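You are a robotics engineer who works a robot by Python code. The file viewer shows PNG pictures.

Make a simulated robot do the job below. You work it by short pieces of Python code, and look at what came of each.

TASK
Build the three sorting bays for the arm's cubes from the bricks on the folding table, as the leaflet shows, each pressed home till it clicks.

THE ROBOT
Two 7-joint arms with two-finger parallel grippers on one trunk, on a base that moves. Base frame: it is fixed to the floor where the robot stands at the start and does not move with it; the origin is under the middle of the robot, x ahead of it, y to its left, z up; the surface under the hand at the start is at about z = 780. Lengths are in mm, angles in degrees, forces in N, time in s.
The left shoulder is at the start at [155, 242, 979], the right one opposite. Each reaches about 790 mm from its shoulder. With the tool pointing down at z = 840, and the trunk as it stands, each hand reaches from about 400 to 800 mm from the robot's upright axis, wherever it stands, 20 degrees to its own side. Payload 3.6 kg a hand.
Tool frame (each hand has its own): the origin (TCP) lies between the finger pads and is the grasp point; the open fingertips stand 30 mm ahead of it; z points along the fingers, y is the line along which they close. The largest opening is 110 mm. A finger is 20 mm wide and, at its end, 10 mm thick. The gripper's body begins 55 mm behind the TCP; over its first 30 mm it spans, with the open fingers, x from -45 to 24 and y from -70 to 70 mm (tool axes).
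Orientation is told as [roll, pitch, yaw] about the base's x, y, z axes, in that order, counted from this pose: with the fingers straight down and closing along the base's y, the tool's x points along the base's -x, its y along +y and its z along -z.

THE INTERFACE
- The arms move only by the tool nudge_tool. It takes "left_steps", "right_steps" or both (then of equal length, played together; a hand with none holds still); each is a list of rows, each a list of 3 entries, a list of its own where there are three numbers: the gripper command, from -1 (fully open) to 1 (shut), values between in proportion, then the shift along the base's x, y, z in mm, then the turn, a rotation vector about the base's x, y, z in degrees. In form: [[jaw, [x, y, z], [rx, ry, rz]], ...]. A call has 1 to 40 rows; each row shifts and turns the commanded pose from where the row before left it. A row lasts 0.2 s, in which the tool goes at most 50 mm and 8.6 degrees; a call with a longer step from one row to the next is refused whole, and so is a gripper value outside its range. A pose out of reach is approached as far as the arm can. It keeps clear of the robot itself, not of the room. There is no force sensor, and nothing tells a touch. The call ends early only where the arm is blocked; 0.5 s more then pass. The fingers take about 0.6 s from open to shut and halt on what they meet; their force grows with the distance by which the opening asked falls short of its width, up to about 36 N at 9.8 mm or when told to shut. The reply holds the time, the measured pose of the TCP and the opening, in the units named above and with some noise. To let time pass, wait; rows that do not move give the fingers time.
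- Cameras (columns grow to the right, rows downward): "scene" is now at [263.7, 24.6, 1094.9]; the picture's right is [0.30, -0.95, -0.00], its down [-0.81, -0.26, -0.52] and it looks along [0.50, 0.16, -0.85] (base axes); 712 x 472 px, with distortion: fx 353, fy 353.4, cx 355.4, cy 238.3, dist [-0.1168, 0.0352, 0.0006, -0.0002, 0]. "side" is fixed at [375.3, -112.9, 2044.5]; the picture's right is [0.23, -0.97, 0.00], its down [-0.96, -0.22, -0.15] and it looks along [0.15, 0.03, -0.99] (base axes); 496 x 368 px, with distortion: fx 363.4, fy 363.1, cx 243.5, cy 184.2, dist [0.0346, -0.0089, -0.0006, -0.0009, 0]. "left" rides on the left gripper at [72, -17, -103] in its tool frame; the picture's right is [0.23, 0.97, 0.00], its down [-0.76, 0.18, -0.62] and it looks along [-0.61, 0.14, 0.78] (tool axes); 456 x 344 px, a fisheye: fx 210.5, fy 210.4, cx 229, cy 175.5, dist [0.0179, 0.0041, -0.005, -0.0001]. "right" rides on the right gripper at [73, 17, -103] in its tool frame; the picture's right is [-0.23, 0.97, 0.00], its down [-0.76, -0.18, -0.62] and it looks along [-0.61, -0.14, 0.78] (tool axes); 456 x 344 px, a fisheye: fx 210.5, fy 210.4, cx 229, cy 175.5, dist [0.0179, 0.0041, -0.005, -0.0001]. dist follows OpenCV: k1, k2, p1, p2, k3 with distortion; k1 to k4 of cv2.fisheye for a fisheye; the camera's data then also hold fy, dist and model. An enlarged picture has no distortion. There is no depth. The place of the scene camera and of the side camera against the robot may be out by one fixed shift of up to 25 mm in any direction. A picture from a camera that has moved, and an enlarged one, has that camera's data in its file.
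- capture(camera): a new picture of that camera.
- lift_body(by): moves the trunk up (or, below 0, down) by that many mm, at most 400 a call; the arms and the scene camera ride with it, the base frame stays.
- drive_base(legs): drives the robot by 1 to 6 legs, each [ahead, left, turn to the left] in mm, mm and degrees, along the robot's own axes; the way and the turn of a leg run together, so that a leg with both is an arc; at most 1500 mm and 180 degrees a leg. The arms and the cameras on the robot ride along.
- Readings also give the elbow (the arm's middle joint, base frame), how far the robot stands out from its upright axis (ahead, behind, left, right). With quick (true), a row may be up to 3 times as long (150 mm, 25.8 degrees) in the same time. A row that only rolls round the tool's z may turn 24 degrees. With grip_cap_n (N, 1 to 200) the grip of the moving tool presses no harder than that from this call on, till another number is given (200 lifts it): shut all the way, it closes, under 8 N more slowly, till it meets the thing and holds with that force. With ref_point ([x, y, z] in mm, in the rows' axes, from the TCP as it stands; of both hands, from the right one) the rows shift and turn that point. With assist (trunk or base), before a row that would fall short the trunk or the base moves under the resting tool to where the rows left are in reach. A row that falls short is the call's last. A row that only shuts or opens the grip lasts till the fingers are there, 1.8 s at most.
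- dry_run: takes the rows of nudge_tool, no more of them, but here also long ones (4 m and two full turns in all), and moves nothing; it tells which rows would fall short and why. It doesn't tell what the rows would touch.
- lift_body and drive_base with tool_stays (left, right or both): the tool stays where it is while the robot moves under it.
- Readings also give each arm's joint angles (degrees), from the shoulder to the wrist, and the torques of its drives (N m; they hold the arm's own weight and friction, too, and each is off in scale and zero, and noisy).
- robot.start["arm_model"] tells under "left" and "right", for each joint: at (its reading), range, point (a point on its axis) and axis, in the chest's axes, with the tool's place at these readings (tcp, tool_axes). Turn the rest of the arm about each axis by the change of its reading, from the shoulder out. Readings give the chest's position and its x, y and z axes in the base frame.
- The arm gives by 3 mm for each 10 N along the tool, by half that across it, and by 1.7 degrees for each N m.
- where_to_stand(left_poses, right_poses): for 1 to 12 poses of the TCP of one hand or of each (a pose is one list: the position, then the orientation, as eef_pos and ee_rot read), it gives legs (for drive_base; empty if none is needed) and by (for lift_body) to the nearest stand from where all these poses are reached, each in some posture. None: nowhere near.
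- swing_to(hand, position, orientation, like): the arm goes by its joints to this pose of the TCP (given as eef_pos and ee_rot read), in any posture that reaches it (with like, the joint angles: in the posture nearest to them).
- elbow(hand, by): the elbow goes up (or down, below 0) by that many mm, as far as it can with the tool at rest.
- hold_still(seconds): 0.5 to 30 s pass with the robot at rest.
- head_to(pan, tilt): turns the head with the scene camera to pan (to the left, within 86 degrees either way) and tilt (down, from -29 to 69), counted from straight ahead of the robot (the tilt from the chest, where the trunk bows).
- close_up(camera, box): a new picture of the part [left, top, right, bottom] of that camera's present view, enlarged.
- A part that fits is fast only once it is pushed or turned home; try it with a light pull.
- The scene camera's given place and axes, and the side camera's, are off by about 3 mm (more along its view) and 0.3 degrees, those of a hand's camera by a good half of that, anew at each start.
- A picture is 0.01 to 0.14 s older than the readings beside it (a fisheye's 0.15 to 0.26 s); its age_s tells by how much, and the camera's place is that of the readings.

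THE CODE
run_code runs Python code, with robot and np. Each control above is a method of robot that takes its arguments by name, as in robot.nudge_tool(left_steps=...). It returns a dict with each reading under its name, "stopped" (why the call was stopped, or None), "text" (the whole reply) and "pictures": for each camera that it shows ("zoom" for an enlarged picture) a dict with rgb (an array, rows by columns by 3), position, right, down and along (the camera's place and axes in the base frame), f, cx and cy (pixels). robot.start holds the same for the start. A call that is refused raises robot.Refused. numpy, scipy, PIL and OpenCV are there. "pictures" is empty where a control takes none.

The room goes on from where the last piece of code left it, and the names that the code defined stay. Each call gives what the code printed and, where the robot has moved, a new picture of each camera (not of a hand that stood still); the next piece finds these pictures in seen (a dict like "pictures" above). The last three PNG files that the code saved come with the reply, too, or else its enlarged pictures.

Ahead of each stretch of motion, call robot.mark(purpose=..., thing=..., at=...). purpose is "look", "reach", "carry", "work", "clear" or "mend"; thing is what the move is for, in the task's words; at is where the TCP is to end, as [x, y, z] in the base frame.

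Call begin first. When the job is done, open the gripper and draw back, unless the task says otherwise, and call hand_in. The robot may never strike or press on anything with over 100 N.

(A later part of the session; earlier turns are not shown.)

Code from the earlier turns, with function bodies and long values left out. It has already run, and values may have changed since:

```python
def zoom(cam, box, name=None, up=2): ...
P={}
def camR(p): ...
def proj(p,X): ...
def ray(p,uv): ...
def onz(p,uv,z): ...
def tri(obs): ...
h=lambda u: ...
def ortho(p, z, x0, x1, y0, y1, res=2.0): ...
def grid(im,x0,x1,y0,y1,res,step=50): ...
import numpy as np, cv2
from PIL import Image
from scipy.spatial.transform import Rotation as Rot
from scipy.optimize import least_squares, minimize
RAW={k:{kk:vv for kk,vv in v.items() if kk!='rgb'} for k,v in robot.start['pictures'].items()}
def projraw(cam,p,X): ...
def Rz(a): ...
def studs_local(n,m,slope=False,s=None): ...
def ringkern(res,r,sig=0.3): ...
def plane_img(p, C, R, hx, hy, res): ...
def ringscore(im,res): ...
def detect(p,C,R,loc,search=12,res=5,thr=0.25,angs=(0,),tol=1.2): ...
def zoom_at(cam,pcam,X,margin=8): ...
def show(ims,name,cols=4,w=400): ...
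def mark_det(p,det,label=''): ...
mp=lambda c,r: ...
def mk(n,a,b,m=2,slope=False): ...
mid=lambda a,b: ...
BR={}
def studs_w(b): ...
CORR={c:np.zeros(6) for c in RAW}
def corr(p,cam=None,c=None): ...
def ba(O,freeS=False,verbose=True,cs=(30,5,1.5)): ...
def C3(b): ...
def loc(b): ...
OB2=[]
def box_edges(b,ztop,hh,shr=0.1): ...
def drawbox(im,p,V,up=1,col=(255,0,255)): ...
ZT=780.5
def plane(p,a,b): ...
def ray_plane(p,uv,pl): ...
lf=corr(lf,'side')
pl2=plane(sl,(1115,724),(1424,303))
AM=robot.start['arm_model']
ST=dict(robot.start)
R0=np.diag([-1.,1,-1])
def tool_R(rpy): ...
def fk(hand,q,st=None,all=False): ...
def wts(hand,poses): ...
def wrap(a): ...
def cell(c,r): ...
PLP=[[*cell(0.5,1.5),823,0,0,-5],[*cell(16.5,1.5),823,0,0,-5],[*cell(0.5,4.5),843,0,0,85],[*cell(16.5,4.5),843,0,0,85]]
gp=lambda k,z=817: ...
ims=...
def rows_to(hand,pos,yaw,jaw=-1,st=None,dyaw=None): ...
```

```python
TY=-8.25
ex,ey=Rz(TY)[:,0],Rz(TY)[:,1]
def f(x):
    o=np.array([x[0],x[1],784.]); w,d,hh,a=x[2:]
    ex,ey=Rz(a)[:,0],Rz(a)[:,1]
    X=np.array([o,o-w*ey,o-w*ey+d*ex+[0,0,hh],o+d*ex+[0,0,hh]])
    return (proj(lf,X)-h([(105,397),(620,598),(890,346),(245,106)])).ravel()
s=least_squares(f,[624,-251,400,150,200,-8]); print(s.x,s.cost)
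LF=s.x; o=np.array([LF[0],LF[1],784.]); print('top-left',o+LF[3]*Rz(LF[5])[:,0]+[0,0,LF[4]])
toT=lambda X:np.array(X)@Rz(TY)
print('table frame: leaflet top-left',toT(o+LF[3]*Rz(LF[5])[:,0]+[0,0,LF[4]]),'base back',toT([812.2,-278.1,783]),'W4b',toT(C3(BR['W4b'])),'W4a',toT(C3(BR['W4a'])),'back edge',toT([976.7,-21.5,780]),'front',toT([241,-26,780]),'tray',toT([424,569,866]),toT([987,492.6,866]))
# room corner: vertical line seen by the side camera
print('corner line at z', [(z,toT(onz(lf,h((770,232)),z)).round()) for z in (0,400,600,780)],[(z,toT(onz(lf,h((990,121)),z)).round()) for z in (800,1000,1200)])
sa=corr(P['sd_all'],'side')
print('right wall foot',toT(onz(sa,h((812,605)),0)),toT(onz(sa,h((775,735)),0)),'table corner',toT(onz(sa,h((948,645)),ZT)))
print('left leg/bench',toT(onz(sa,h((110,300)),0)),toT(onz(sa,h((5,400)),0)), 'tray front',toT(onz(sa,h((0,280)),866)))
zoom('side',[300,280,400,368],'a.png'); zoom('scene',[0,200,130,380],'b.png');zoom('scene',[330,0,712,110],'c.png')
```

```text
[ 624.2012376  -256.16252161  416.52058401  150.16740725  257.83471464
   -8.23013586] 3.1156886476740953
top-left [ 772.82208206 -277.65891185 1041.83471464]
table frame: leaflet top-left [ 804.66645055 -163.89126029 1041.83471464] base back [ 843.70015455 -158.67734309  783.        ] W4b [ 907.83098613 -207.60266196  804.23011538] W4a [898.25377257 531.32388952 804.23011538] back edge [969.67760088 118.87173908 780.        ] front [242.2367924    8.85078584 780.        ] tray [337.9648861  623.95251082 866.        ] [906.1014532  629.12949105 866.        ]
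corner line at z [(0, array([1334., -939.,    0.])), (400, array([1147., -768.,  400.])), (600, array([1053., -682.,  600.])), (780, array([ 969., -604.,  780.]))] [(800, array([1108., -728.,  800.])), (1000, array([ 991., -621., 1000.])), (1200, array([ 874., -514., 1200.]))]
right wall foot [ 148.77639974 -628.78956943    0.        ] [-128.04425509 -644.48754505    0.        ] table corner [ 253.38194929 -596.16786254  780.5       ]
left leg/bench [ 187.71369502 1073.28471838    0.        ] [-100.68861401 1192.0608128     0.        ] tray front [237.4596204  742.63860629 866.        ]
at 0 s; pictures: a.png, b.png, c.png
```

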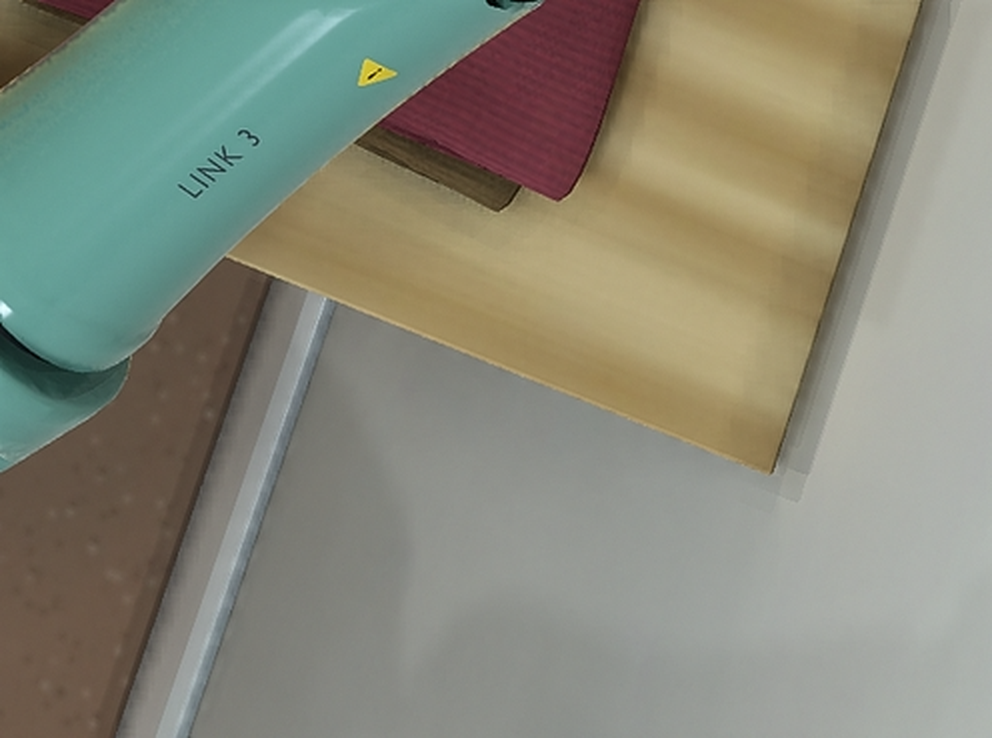

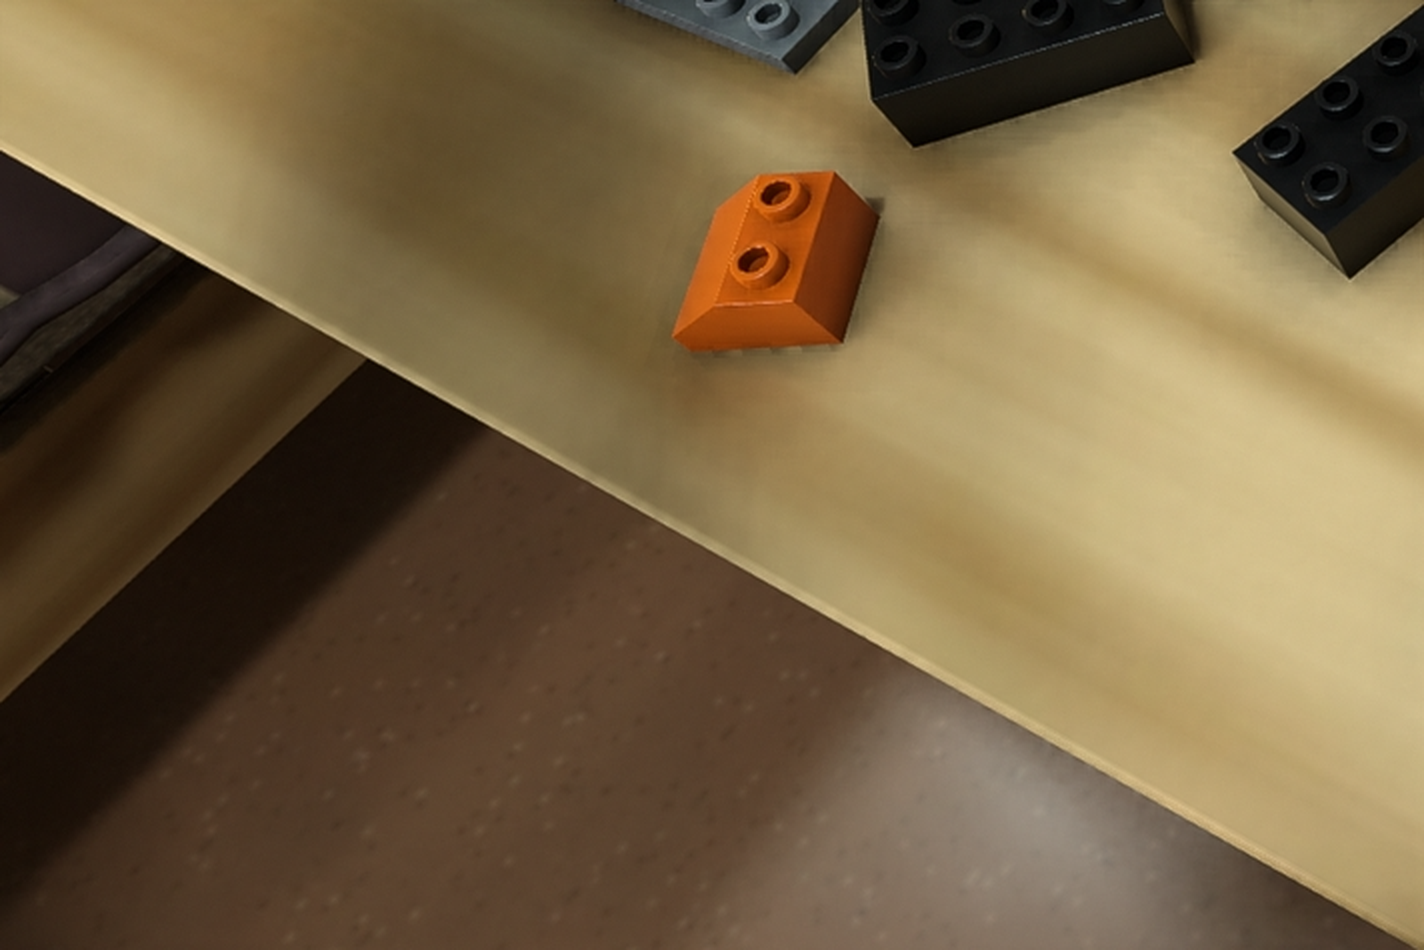

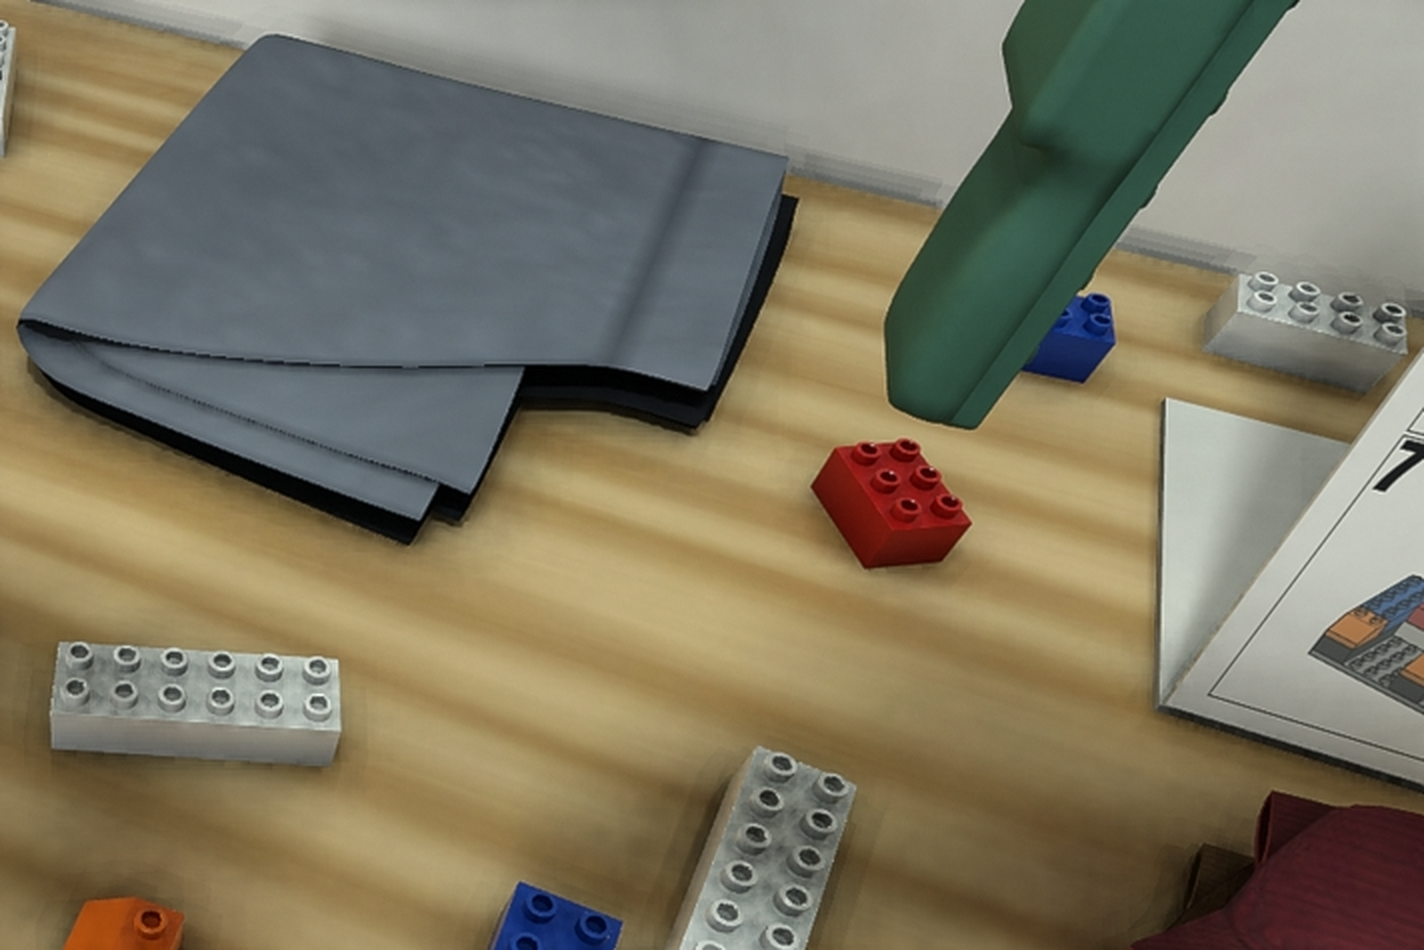

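```python
lib2=r'''
LOG=[]
CMD={hd:dict(pos=np.array(ST[hd+'_eef_pos'],float),R=tool_R(ST[hd+'_ee_rot']),jaw=-1.0,yaw=ST[hd+'_ee_rot'][2]) for hd in('left','right')}
def jaw_for(w): return float(np.clip(1-2*w/110,-1,1))
def upd(r):
    for k,v in r.items():
        if k not in('pictures','text'): ST[k]=v
    if r.get('pictures'): ST['pictures']=r['pictures']
    LOG.append({k:v for k,v in r.items() if k not in('pictures','text')})
    if r.get('stopped'): print('STOPPED',r['stopped'])
    return r
def rep(hd='left'):
    c=CMD[hd]; e=np.array(ST[hd+'_eef_pos'])-c['pos']
    er=np.degrees(Rot.from_matrix(tool_R(ST[hd+'_ee_rot'])@c['R'].T).as_rotvec())
    print(f"t={ST['t']} {hd} pos",ST[hd+'_eef_pos'],'rot',ST[hd+'_ee_rot'],'err',e.round(1),er.round(2),'w',ST[hd+'_grip_width'],'q',np.round(ST[hd+'_joint angles']).astype(int).tolist(),'elbow',ST[hd+'_elbow'])
def sync(hd='left'):
    c=CMD[hd]; c['pos']=np.array(ST[hd+'_eef_pos'],float); c['R']=tool_R(ST[hd+'_ee_rot']); c['yaw']=c['yaw']+wrap(ST[hd+'_ee_rot'][2]-c['yaw'])
def path(hd,wps,yaw=None,tilt=None,jaw=None,v=45,w=8.0,blend=35,rot_span=(0,1),jaw_at=0.0,n=None,vend=None):
    # smooth path through corner points; returns list of (pos,R,jaw,yaw)
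    c=CMD[hd]; pts=[c['pos']]+[np.array(p,float) for p in wps]
    dense=[pts[0]]
    for i in range(1,len(pts)-1):
        a,b,d=pts[i-1],pts[i],pts[i+1]; la,ld=np.linalg.norm(a-b),np.linalg.norm(d-b)
        if la<1e-6 or ld<1e-6: dense.append(b); continue
        p0=b+(a-b)/la*min(blend,la*0.5); p1=b+(d-b)/ld*min(blend,ld*0.5)
        for t in np.linspace(0,1,12): dense.append((1-t)**2*p0+2*t*(1-t)*b+t*t*p1)
    dense.append(pts[-1]); dense=np.array(dense)
    s=np.r_[0,np.cumsum(np.linalg.norm(np.diff(dense,axis=0),axis=1)+1e-9)]; L=s[-1]
    y0=c['yaw']; y1=y0 if yaw is None else yaw
    T0=Rot.from_matrix(c['R']@tool_R([0,0,y0]).T).as_rotvec(); T1=T0 if tilt is None else np.radians(tilt)
    ang=np.hypot(abs(y1-y0),np.degrees(np.linalg.norm(T1-T0)))
    ss=np.linspace(0,1,401); a,b=rot_span
    u=np.clip((ss-a)/(b-a),0,1); u=0.5*u+0.5*u*u*(3-2*u)
    dt=np.maximum(np.diff(ss)*L/v,np.diff(u)*ang/w); tt=np.r_[0,np.cumsum(dt+1e-9)]
    N=n or max(int(np.ceil(tt[-1]+min(2.0,1.0*tt[-1]))),1)
    # trapezoid time law
    ra=min(2.0,N/2); tau=np.arange(1,N+1,dtype=float); vm=1/(N-ra)
    f=np.where(tau<ra,vm*tau**2/(2*ra),np.where(tau>N-ra,1-vm*(N-tau)**2/(2*ra),vm*(tau-ra/2)))
    sv=np.interp(f*tt[-1],tt,ss); out=[]
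    for x in sv:
        p=np.array([np.interp(x*L,s,dense[:,k]) for k in range(3)]); uu=np.interp(x,ss,u)
        y=y0+(y1-y0)*uu
        out.append((p,Rot.from_rotvec(T0+(T1-T0)*uu).as_matrix()@tool_R([0,0,y]),c['jaw'] if jaw is None or x<jaw_at else jaw,y))
    return out
def torows(hd,P):
    c=CMD[hd]; p,R=c['pos'],c['R']; rows=[]
    for q,Q,j,y in P:
        rows.append([float(j),(q-p).tolist(),np.degrees(Rot.from_matrix(Q@R.T).as_rotvec()).tolist()]); p,R=q,Q
    return rows
def dry(**kw):
    return robot.dry_run(**{hd+'_steps':torows(hd,P)[:40] for hd,P in kw.items()})['text']
def run(left=None,right=None,quiet=False,**kw):
    Ps={k:list(v) for k,v in(('left',left),('right',right)) if v}
    N=max(len(v) for v in Ps.values())
    for v in Ps.values(): v+= [v[-1]]*(N-len(v))
    for i in range(0,N,40):
        r=upd(robot.nudge_tool(**{hd+'_steps':torows(hd,P[i:i+40]) for hd,P in Ps.items()},**kw))
        for hd,P in Ps.items():
            q,Q,j,y=P[i:i+40][-1]; CMD[hd].update(pos=q,R=Q,jaw=j,yaw=y)
        if r['stopped']:
            print(r['text'])
            for hd in Ps: sync(hd)
            raise RuntimeError('stopped')
    if not quiet:
        for hd in Ps: rep(hd)
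    return r
def grip(j,hd='left',**kw):
    c=CMD[hd]; return run(**{hd:[(c['pos'],c['R'],j,c['yaw'])]},**kw)
def mark(purpose,thing,at): robot.mark(purpose=purpose,thing=thing,at=[float(round(a,1)) for a in at])
def simik(hd,P,q=None,st=None):
    q=np.array(ST[hd+'_joint angles'] if q is None else q,float); rg=np.array(AM[hd]['range']); out=[]
    for p,R,*_ in P:
        for it in range(25):
            T,RT,pts,ax=fk(hd,q,st,True)
            e=np.r_[p-T,200*Rot.from_matrix(R@RT.T).as_rotvec()]
            if np.linalg.norm(e)<0.2: break
            J=np.vstack([np.cross(ax,T-pts).T,200*ax.T])
            mar=np.minimum(q-rg[:,0],rg[:,1]-q); Wt=np.clip(mar/20,0.02,1)
            dq=np.degrees(Wt*(J.T@np.linalg.solve((J*Wt)@J.T+100*np.eye(6),e)))
            q=np.clip(q+dq*min(1,10/np.abs(dq).max()),rg[:,0],rg[:,1])
        out.append((q.copy(),np.linalg.norm(e),pts))
    return out
'''
exec(lib2)
b=BR['W6b']
PL_=path('left',[[b['x']-15,b['y']+5,930],[b['x'],b['y'],875]],yaw=b['yaw']+180,tilt=[0,0,0],jaw=jaw_for(56))
PR_=path('right',[[330,-280,1000]],yaw=-45,tilt=[0,0,0],n=len(PL_))
print(len(PL_),dry(left=PL_,right=PR_))
for hd,Pp in(('left',PL_),('right',PR_)):
    o=simik(hd,Pp)[-1]; print(o[0].round(),o[1],o[2][3].round())
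```

```text
15 every row is in reach
[ 117.   25.  -80.  106. -126.  125.  -38.] 0.14260253823792204 [ 448.  347. 1010.]
[ 156.   72.  -83.  137.  -99.  143. -116.] 0.12318557704843358 [ 242. -528. 1069.]
at 0 s; pictures: scene, side
```

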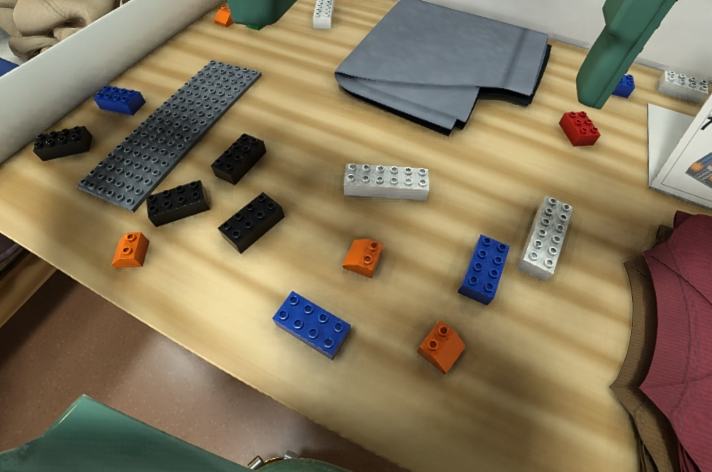

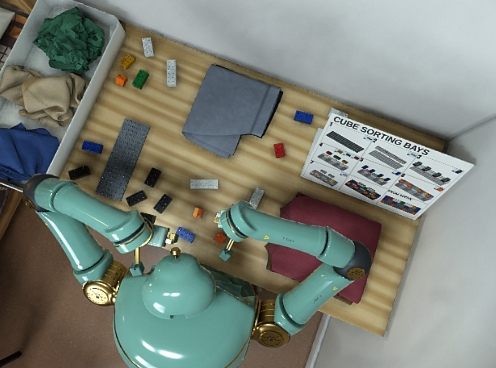

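```python
PR_=path('right',[[355,-270,985]],yaw=-40,tilt=[0,0,0],n=len(PL_))
mark('reach','white 2x6 brick',[b['x'],b['y'],818])
r=run(left=PL_,right=PR_)
print(r['text'])
```

```text
t=3.5 left pos [514.0, 71.4, 875.1] rot [-0.2, 0.2, 103.4] err [-1.4  1.1  0.1] [-0.15 -0.24  0.24] w 56.6 q [118, 25, -80, 107, -125, 124, -37] elbow [447.9, 348.6, 1009.9]
t=3.5 right pos [353.4, -267.5, 985.1] rot [0.3, 0.0, -39.8] err [-1.6  2.5  0.1] [ 0.23 -0.19  0.2 ] w 110.2 q [152, 69, -83, 136, -100, 138, -118] elbow [262.8, -522.3, 1065.1]
t: 3.5
left_eef_pos: [514.0, 71.4, 875.1]
left_ee_rot: [-0.2, 0.2, 103.4]
left_grip_width: 56.6
left_joint angles: [117.8, 25.2, -80.1, 106.8, -125.2, 124.3, -37.3]
left_joint torques: [14.94, 0.1, 7.37, -0.45, 0.03, -0.09, -0.05]
left_elbow: [447.9, 348.6, 1009.9]
right_eef_pos: [353.4, -267.5, 985.1]
right_ee_rot: [0.3, 0.0, -39.8]
right_grip_width: 110.2
right_joint angles: [151.7, 68.9, -83.4, 135.8, -99.8, 137.5, -117.5]
right_joint torques: [7.49, -4.16, 3.19, -2.51, -0.12, -0.01, 0.12]
right_elbow: [262.8, -522.3, 1065.1]
left joints allow a turn about the tool's z of: [140.0, -230.0]
right joints allow a turn about the tool's z of: [300.0, -50.0]
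trunk travel left (down, up): [-100.0, 663.0]
robot x, y, heading: [-0.4, -1.1, -0.0]
stands out: [573.0, 271.0, 410.0, 585.0]
chest position: [138.2, 0.4, 985.3]
chest axes: [[0.9244, 0.0, -0.3814], [0.0, 1.0, -0.0001], [0.3814, 0.0001, 0.9244]]
head pan, tilt: [17.6, 58.4]
at 4 s; pictures: scene, right, left, side
```

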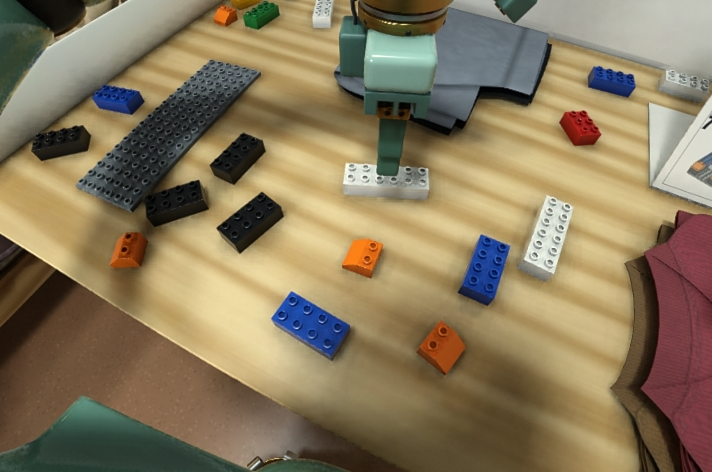

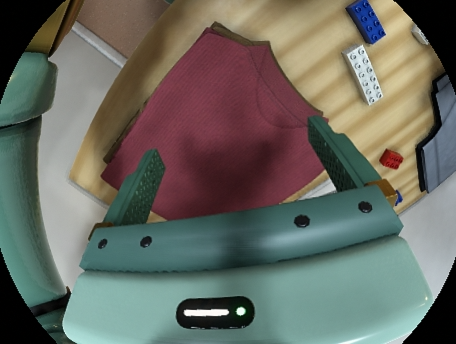

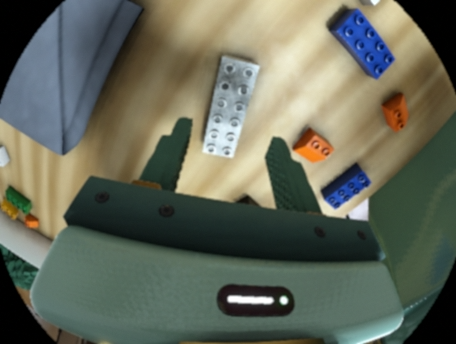

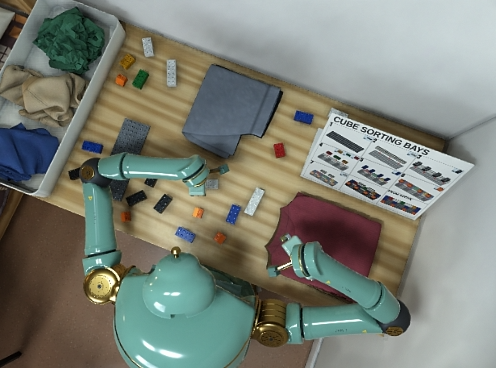

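```python
def campose(cam):
    r=robot.capture(camera=cam); upd(r); return r['pictures'][cam]
def look(cam,keys,pc=None,search=3,thr=0.35,margin=10):
    pc=pc or campose(cam); out=[]
    for k in keys:
        b=BR[k]; q=corr(pc,cam); p=zoom_at(cam,q,studs_w(b),margin=margin)
        if p is None: continue
        d=detect(corr(p),C3(b),Rz(b['yaw']),loc(b),search=search,thr=thr,tol=0.9)
        out.append((cam,k,p,d))
    return out
for i in range(3):
    r=robot.capture(camera='left'); print(r['text'][:100], r['pictures']['left']['position'], r['pictures']['left']['right'], r.get('left_eef_pos'))
L1=look('left',['W6b','O2','B4','B2','O3'],search=4)
for o in L1: print(o[1],len(o[3]),o[2]['position'],o[2]['right'])
S1=look('side',['B4','O4','W6c','B2','O3','O2','R','B3'])
show([mark_det(o[2],o[3],o[1]) for o in L1+S1[:3]],'a.png')
for cam,k,p,d in L1:
    X=onz(corr(p),np.array([q[1] for q in d]),BR[k]['z']); print(k,(X-studs_w(BR[k])[[q[0] for q in d]]).mean(0).round(2))
```

```text
taken [547.9   4.7 979.6] [-8.947e-01 -4.466e-01 -1.000e-04] None
taken [547.9   4.7 979.6] [-8.947e-01 -4.466e-01 -1.000e-04] None
taken [547.9   4.7 979.6] [-8.947e-01 -4.466e-01 -1.000e-04] None
W6b 12 [547.9   4.7 979.6] [-8.947e-01 -4.466e-01 -1.000e-04]
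O2 2 [547.9   4.7 979.6] [-8.947e-01 -4.466e-01 -1.000e-04]
B4 8 [547.9   4.7 979.6] [-8.947e-01 -4.466e-01 -1.000e-04]
B2 8 [547.9   4.7 979.6] [-8.947e-01 -4.466e-01 -1.000e-04]
O3 2 [547.9   4.7 979.6] [-8.947e-01 -4.466e-01 -1.000e-04]
W6b [ 2.11 -2.93  0.  ]
O2 [ 1.41 -3.33  0.  ]
B4 [ 1.72 -4.13  0.  ]
B2 [ 0.81 -3.61  0.  ]
O3 [ 0.79 -4.03  0.  ]
at 4 s; pictures: a.png
```

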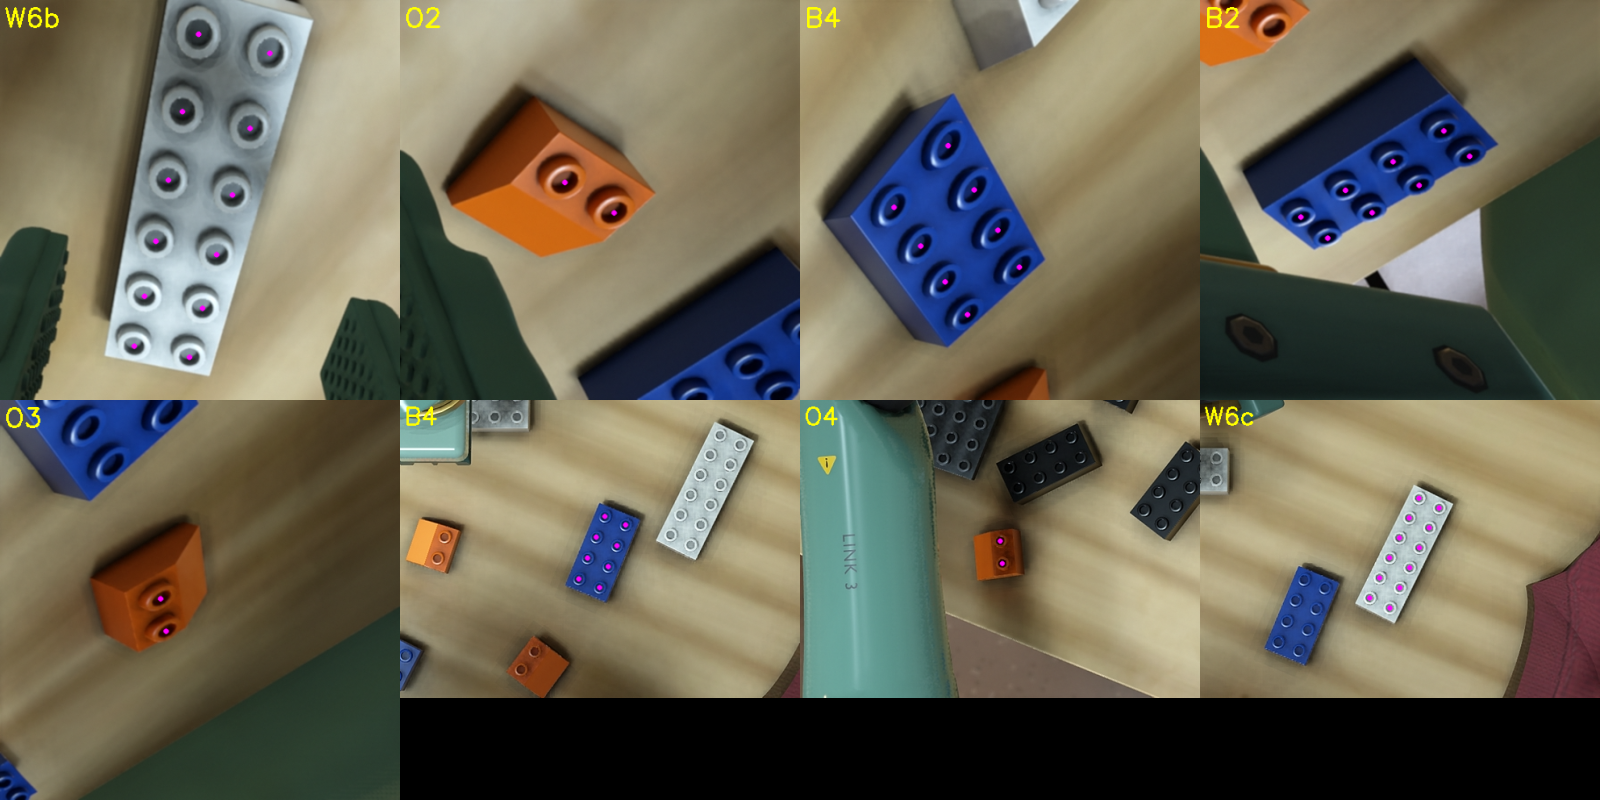

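```python
R1=look('right',['B4','W6c','R'],search=5)
SC1=look('scene',['B3','R','G','Y','O1','W6a','W4b','B2','O3','W6c','K1','B1','PL'],search=3)
def ba2(O,sp=0.25,sr=0.08,cs=(5,1.5),apply=True):
    O=[o for o in O if len(o[3])>=2]
    keys=sorted({o[1] for o in O}); cams=list(RAW)
    vid=lambda o:(o[0],)+tuple(o[2]['position'])
    views=sorted({vid(o) for o in O if o[0]!='side'}); nk=24+3*len(keys)
    x=np.r_[np.concatenate([CORR[c] for c in cams]),np.concatenate([[BR[k]['x'],BR[k]['y'],BR[k]['yaw']] for k in keys]),np.zeros(6*len(views)),BR['B2']['z'],BR['PL']['z']]
    def f(x,cc=1.5,split=False):
        C={c:x[6*i:6*i+6] for i,c in enumerate(cams)}; res=[]; V=x[nk:-2].reshape(-1,6)
        for o in O:
            cam,k,p,det=o; i=24+3*keys.index(k); b=BR[k]
            X=np.array([x[i],x[i+1],x[-1] if k=='PL' else x[-2]])+loc(b)@Rz(x[i+2]).T
            q=corr(p,cam,C[cam]+(0 if cam=='side' else V[views.index(vid(o))])); idx=[d[0] for d in det]; uv=np.array([d[1] for d in det])
            res.append((np.cross(ray(q,uv),X[idx]-q['position'])/0.1).ravel())
        if split: return res
        pr=[C[c][:3]/1.8 for c in('left','right')]+[C[c][3:]/0.2 for c in('left','right')]+[C[c][3:]/0.3 for c in('side','scene')]+[(C['side'][:3]-C['scene'][:3])/5,C['side'][:3]/20,V[:,:3]/sp,V[:,3:]/sr]
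        r=np.concatenate(res); r=np.sign(r)*cc*np.sqrt(np.log1p((r/cc)**2))
        return np.concatenate([r]+[np.ravel(q) for q in pr])
    for cc in cs:
        s=least_squares(f,x,args=(cc,),max_nfev=8); x=s.x
    if apply:
        for i,c in enumerate(cams): CORR[c]=x[6*i:6*i+6].copy()
        for j,k in enumerate(keys): BR[k].update(x=x[24+3*j],y=x[25+3*j],yaw=x[26+3*j])
        for k in BR: BR[k]['z']=x[-1] if k=='PL' else x[-2]
    print({c:np.round(x[6*i:6*i+6],2).tolist() for i,c in enumerate(cams)},'z',x[-2:],'cost',s.cost)
    for v,d in zip(views,x[nk:-2].reshape(-1,6)): print(v[0],np.round(v[1:]),d.round(2))
    print('worst',sorted([(round(0.1*np.sqrt(3*np.mean(r**2)),2),o[0],o[1]) for o,r in zip(O,f(x,split=True))])[-6:])
OB3=OB2+L1+S1+R1+SC1
import time; t0=time.time(); ba2(OB3); print(time.time()-t0)
print(BR['W6b'],BR['PL'])
Image.fromarray(L1[0][2]['rgb']).save('a.png')
```

```text
{'scene': [-13.1, -2.01, 8.76, 0.03, -0.06, 0.35], 'right': [0.16, 1.98, 2.34, -0.15, -0.06, 0.06], 'left': [-0.95, 1.62, 0.41, 0.25, 0.12, 0.05], 'side': [-9.13, 1.93, 7.8, 0.0, 0.18, 0.33]} z [804.63006185 791.6791922 ] cost 394.5166277343152
left [ 254.  110. 1198.] [-0.21  0.31 -0.41 -0.08 -0.15  0.04]
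left [548.   5. 980.] [ 0.19 -0.27  0.41  0.12  0.17 -0.03]
right [ 308. -209. 1089.] [-0.09 -0.35 -0.21 -0.14 -0.12 -0.01]
right [ 326.  -78. 1148.] [0.09 0.39 0.26 0.12 0.11 0.02]
scene [ 264.   25. 1095.] [-0.06  0.24  0.04  0.01 -0.01  0.02]
scene [ 265.   25. 1093.] [ 0.05 -0.25 -0.03 -0.    0.01  0.01]
worst [(np.float64(0.17), 'side', 'B3'), (np.float64(0.19), 'side', 'O3'), (np.float64(0.22), 'scene', 'O1'), (np.float64(0.23), 'left', 'K1'), (np.float64(0.23), 'side', 'O3'), (np.float64(0.26), 'side', 'K2')]
39.581011056900024
{'n': 6, 'm': 2, 'slope': False, 'x': np.float64(517.8990916407771), 'y': np.float64(70.24778511091186), 'yaw': np.float64(-76.65500553589581), 'z': np.float64(804.6300618457545)} {'n': 18, 'm': 6, 'slope': False, 'x': np.float64(540.05667855839), 'y': np.float64(374.0392342519989), 'yaw': np.float64(-5.348477011788222), 'z': np.float64(791.6791921979324)}
at 4 s; pictures: a.png
```

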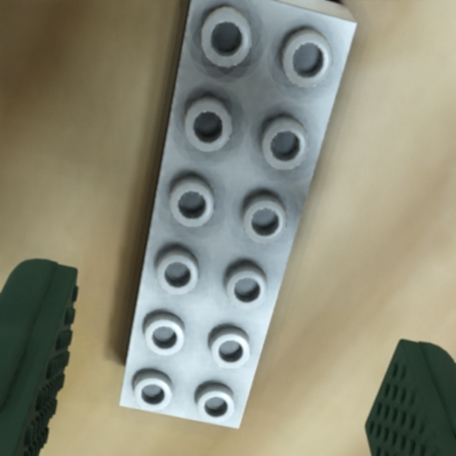

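```python
b=BR['W6b']; ZG=818.3
mark('reach','white 2x6 brick',[b['x'],b['y'],ZG])
Pp=path('left',[[b['x']+0.5,b['y']-0.5,850],[b['x']+0.5,b['y']-0.5,ZG]],yaw=b['yaw']+180,v=22)
run(left=Pp)
p=zoom('scene',[330,140,450,220],'a.png')
L2=look('left',['W6b'],search=4)
Image.fromarray(mark_det(L2[0][2],L2[0][3])).save('b.png')
cam,k,p,d=L2[0]; X=onz(corr(p),np.array([q[1] for q in d]),BR[k]['z']); print(k,len(d),(X-studs_w(BR[k])[[q[0] for q in d]]).round(2))
```

```text
t=5.3 left pos [514.7, 70.4, 820.6] rot [0.0, 0.0, 103.3] err [-3.7  0.7  2.3] [ 0.    0.   -0.04] w 56.6 q [112, 26, -83, 108, -129, 119, -34] elbow [449.1, 352.7, 975.9]
W6b 12 [[-0.75 -0.08  0.  ]
 [-0.81 -0.15  0.  ]
 [-0.79 -0.09  0.  ]
 [-0.87 -0.17  0.  ]
 [-0.87  0.03  0.  ]
 [-1.   -0.08  0.  ]
 [-0.46 -0.24  0.  ]
 [-0.9  -0.25  0.  ]
 [-0.62 -0.19  0.  ]
 [-0.74 -0.28  0.  ]
 [-0.86  0.09  0.  ]
 [-0.98 -0.11  0.  ]]
at 5 s; pictures: scene, left, side, a.png, b.png
```

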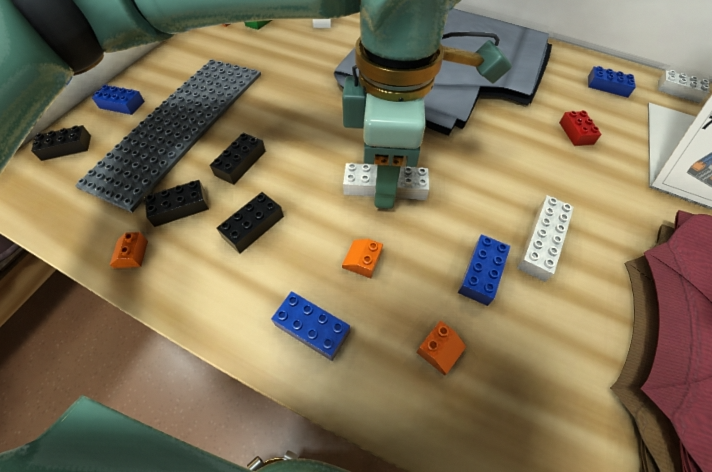

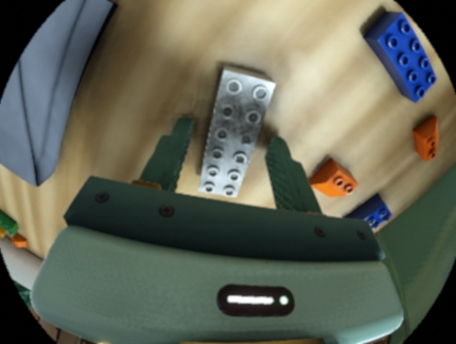

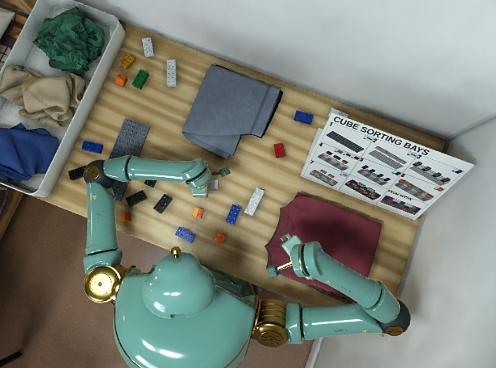

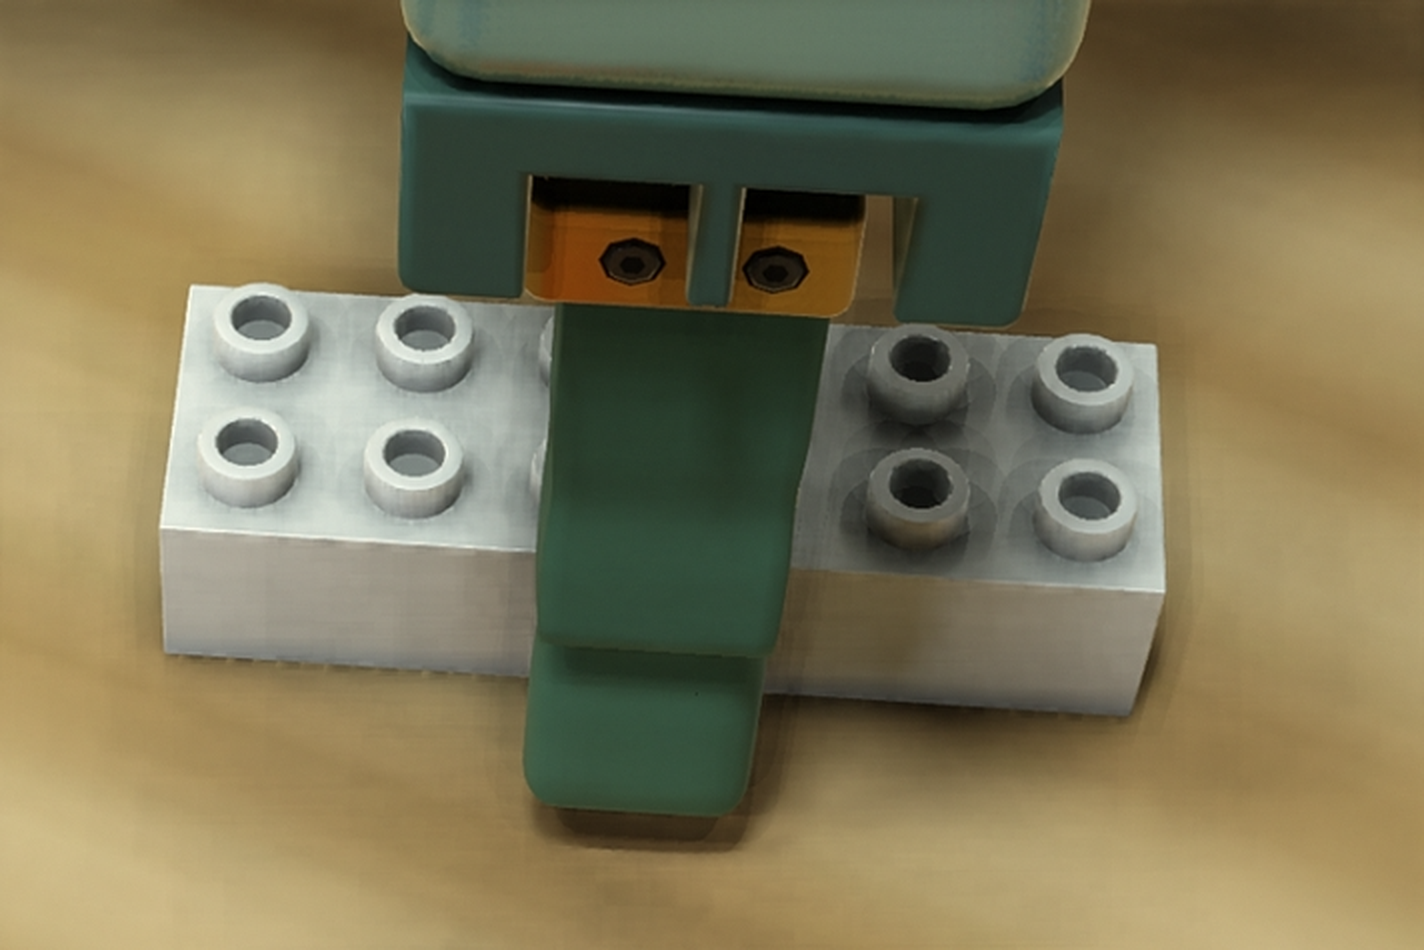

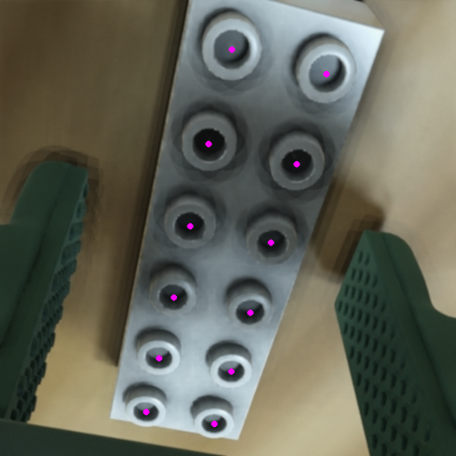

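```python
pc=campose('left')
Rt=tool_R(ST['left_ee_rot'])
print(pc['position'], Rt.T@(pc['position']-ST['left_eef_pos']), (camR(pc)@Rt).round(4))
p0=robot.start['pictures']['left']; Rt0=tool_R(robot.start['left_ee_rot'])
print(Rt0.T@(p0['position']-robot.start['left_eef_pos']), (camR(p0)@Rt0).round(4))
Rt1=tool_R([-0.2,0.2,103.4]); print(Rt1.T@(L1[0][2]['position']-np.array([514.0,71.4,875.1])),(camR(L1[0][2])@Rt1).round(4))
print(ST['chest position'],ST['chest axes'],ST['left_joint torques'])
print(fk('left',ST['left_joint angles'])[0], torows('left',Pp)[:1], len(Pp), [np.round(q[0],1) for q in Pp])
print(robot.dry_run(left_steps=[[0,[0,0,0],[0,0,0]]]))
```

```text
[550.    4.5 922.9] [  72.25324344  -19.19293653 -102.3       ] [[ 2.270e-01  9.739e-01  3.000e-04]
 [-7.622e-01  1.779e-01 -6.224e-01]
 [-6.062e-01  1.411e-01  7.827e-01]]
[  71.7         -16.61776213 -104.42916251] [[ 0.2283  0.9736  0.0015]
 [-0.7625  0.1798 -0.6215]
 [-0.6053  0.1407  0.7834]]
[  73.10473492  -17.88329491 -104.18366233] [[ 0.227   0.9739 -0.0025]
 [-0.7623  0.1761 -0.6228]
 [-0.606   0.1433  0.7824]]
[138.2, 0.3, 985.3] [[0.9244, 0.0, -0.3814], [0.0, 1.0, 0.0001], [0.3814, -0.0001, 0.9244]] [15.55, -0.79, 7.15, -0.1, 0.04, 0.04, -0.01]
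[516.42214877  71.15784233 820.62813124] [[-0.018181818181818077, [-2.4087299113226663, 0.47934701367726973, 51.99695260045485], [0.0, 0.0, -0.17207324864591336]]] 5 [array([516. ,  70.2, 870.3]), array([517.6,  69.9, 856.2]), array([518.4,  69.8, 837.2]), array([518.4,  69.7, 823. ]), array([518.4,  69.7, 818.3])]
{'stopped': None, 'text': 'every row is in reach', 'every row is in reach': '', 'pictures': {}}
at 5 s; pictures: scene, side
```

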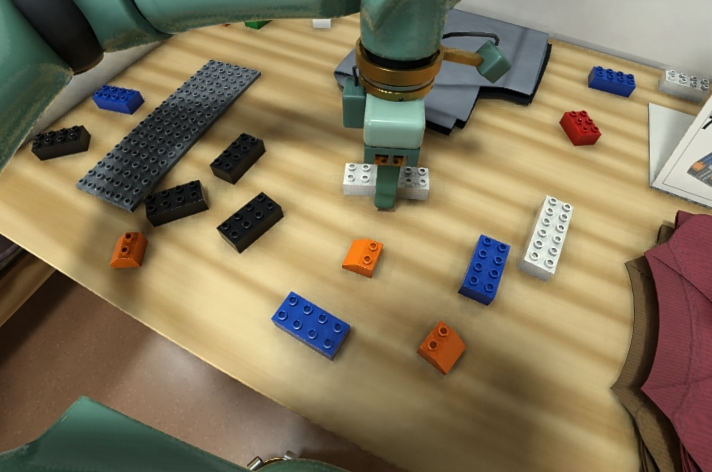

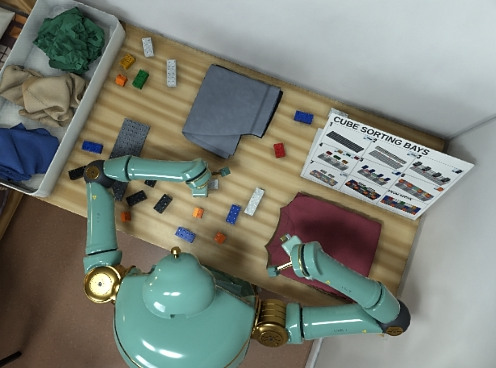

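```python
lib3=r'''
MT={'left':np.array([72.5,-16.9,-103.3]),'right':np.array([72.5,16.9,-103.3])}
def _mr(hd):
    t=MT[hd]; al=np.r_[-t[:2]/np.linalg.norm(t[:2])*0.6222,0.7828]; al/=np.linalg.norm(al)
    rt=np.array([-t[1],t[0],0]); rt/=np.linalg.norm(rt); return np.array([rt,np.cross(al,rt),al])
MR={hd:_mr(hd) for hd in MT}
def tcp_of(p,hd='left'):
    R=camR(p).T@MR[hd]; return p['position']-R@MT[hd],R
def rpy_of(R): return Rot.from_matrix(R@R0).as_euler('xyz',degrees=True)
def rep(hd='left'):
    c=CMD[hd]; pc=ST.get('pictures',{}).get(hd) if FRESH[0] else None
    if pc is None: pc=robot.capture(camera=hd)['pictures'][hd]
    T,R=tcp_of(pc,hd); ST[hd+'_T']=T; ST[hd+'_R']=R; ST[hd+'_pc']=pc
    er=np.degrees(Rot.from_matrix(R@c['R'].T).as_rotvec())
    print(f"t={ST['t']} {hd} tcp",T.round(1),rpy_of(R).round(2),'err',(T-c['pos']).round(1),er.round(2),'w',ST[hd+'_grip_width'],'q',np.round(ST[hd+'_joint angles']).astype(int).tolist(),'elb',np.round(ST[hd+'_elbow']).astype(int).tolist())
FRESH=[False]
def pnp(q,X,uv,C,R,prior_tilt=None,sig=0.06):
    # rigid pose (C,R) of local points X from rays in corrected pictures q (list, one per point)
    def f(x):
        Rr=Rot.from_rotvec(np.radians(x[3:])).as_matrix()@R; W=C+x[:3]+X@Rr.T
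        r=(np.cross(uv,W-q)/sig).ravel(); r=np.sign(r)*2*np.sqrt(np.log1p((r/2)**2))
        return np.r_[r,x[:3]/20,x[3:5]/(prior_tilt or 10),x[5]/20]
    s=least_squares(f,np.zeros(6)); x=s.x
    Rr=Rot.from_rotvec(np.radians(x[3:])).as_matrix()@R
    rms=np.sqrt(np.mean(np.sum(np.cross(uv,C+x[:3]+X@Rr.T-q)**2,1)))
    sd=np.sqrt(np.diag(np.linalg.inv(s.jac.T@s.jac)))
    return C+x[:3],Rr,rms,sd
def held(k,C,R,cam='left',pc=None,search=4,prior_tilt=1.0,thr=0.35):
    b=BR[k]; L=loc(b); pc=pc or campose(cam)
    p=zoom_at(cam,corr(pc,cam),C+L@R.T,margin=14); q=corr(p)
    for it in range(2):
        d=detect(q,C,R,L,search=search if it==0 else 1,thr=thr,tol=1.2 if it==0 else 0.7)
        C,R,rms,sd=pnp(q['position'],L[[a[0] for a in d]],ray(q,np.array([a[1] for a in d])),C,R,prior_tilt)
    return C,R,p,d,rms,sd
def eul(R): return Rot.from_matrix(R).as_euler('xyz',degrees=True)
'''
exec(lib3)
print(MR['left'].round(4))
for hd in('left','right'):
    T,R=tcp_of(robot.start['pictures'][hd],hd); d=T-np.array(robot.start[hd+'_eef_pos']); print(hd,d,rpy_of(R))
    CMD[hd]['pos']=CMD[hd]['pos']+d; CMD[hd]['R']=R@tool_R(robot.start[hd+'_ee_rot']).T@CMD[hd]['R']
rep()
c=CMD['left']
tgt=c['pos']+[0.6,0,-1.0]
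run(left=[(tgt,c['R'],1.0,c['yaw']),(tgt,c['R'],1.0,c['yaw'])])
b=BR['W6b']
C,R,p,d,rms,sd=held('W6b',C3(b),Rz(b['yaw']))
T,RT=ST['left_T'],ST['left_R']
print(C.round(2),eul(R).round(2),len(d),rms,sd.round(2)); print('in tool',(RT.T@(C-T)).round(2))
Image.fromarray(mark_det(p,d)).save('b.png')
p=zoom('scene',[330,140,450,220],'a.png')
```

```text
[[ 0.227   0.9739  0.    ]
 [-0.7624  0.1777 -0.6222]
 [-0.606   0.1413  0.7828]]
left [0.71595735 0.20212663 1.05781688] [0.00334387 0.03413085 0.07602121]
right [-3.21349797 -0.01555312  0.376749  ] [0.03873791 0.00936476 0.01154176]
t=5.3 left tcp [516.9  71.2 819.6] [-1.000e-02 -2.000e-02  1.033e+02] err [-2.2  1.3  0.3] [ 0.12 -0.04 -0.12] w 56.6 q [112, 26, -83, 108, -129, 119, -34] elb [449, 353, 976]
t=6.6 left tcp [517.   70.9 820. ] [-5.000e-02  0.000e+00  1.033e+02] err [-2.7  0.9  1.6] [ 0.1  -0.08 -0.13] w 30.7 q [112, 26, -83, 108, -129, 119, -34] elb [451, 354, 979]
[516.99  70.44 803.64] [ -0.17   0.78 -76.84] 12 0.150132481189245 [0.06 0.1  0.22 0.19 0.29 0.05]
in tool [ 0.43  0.09 16.34]
at 7 s; pictures: scene, left, side, b.png, a.png
```

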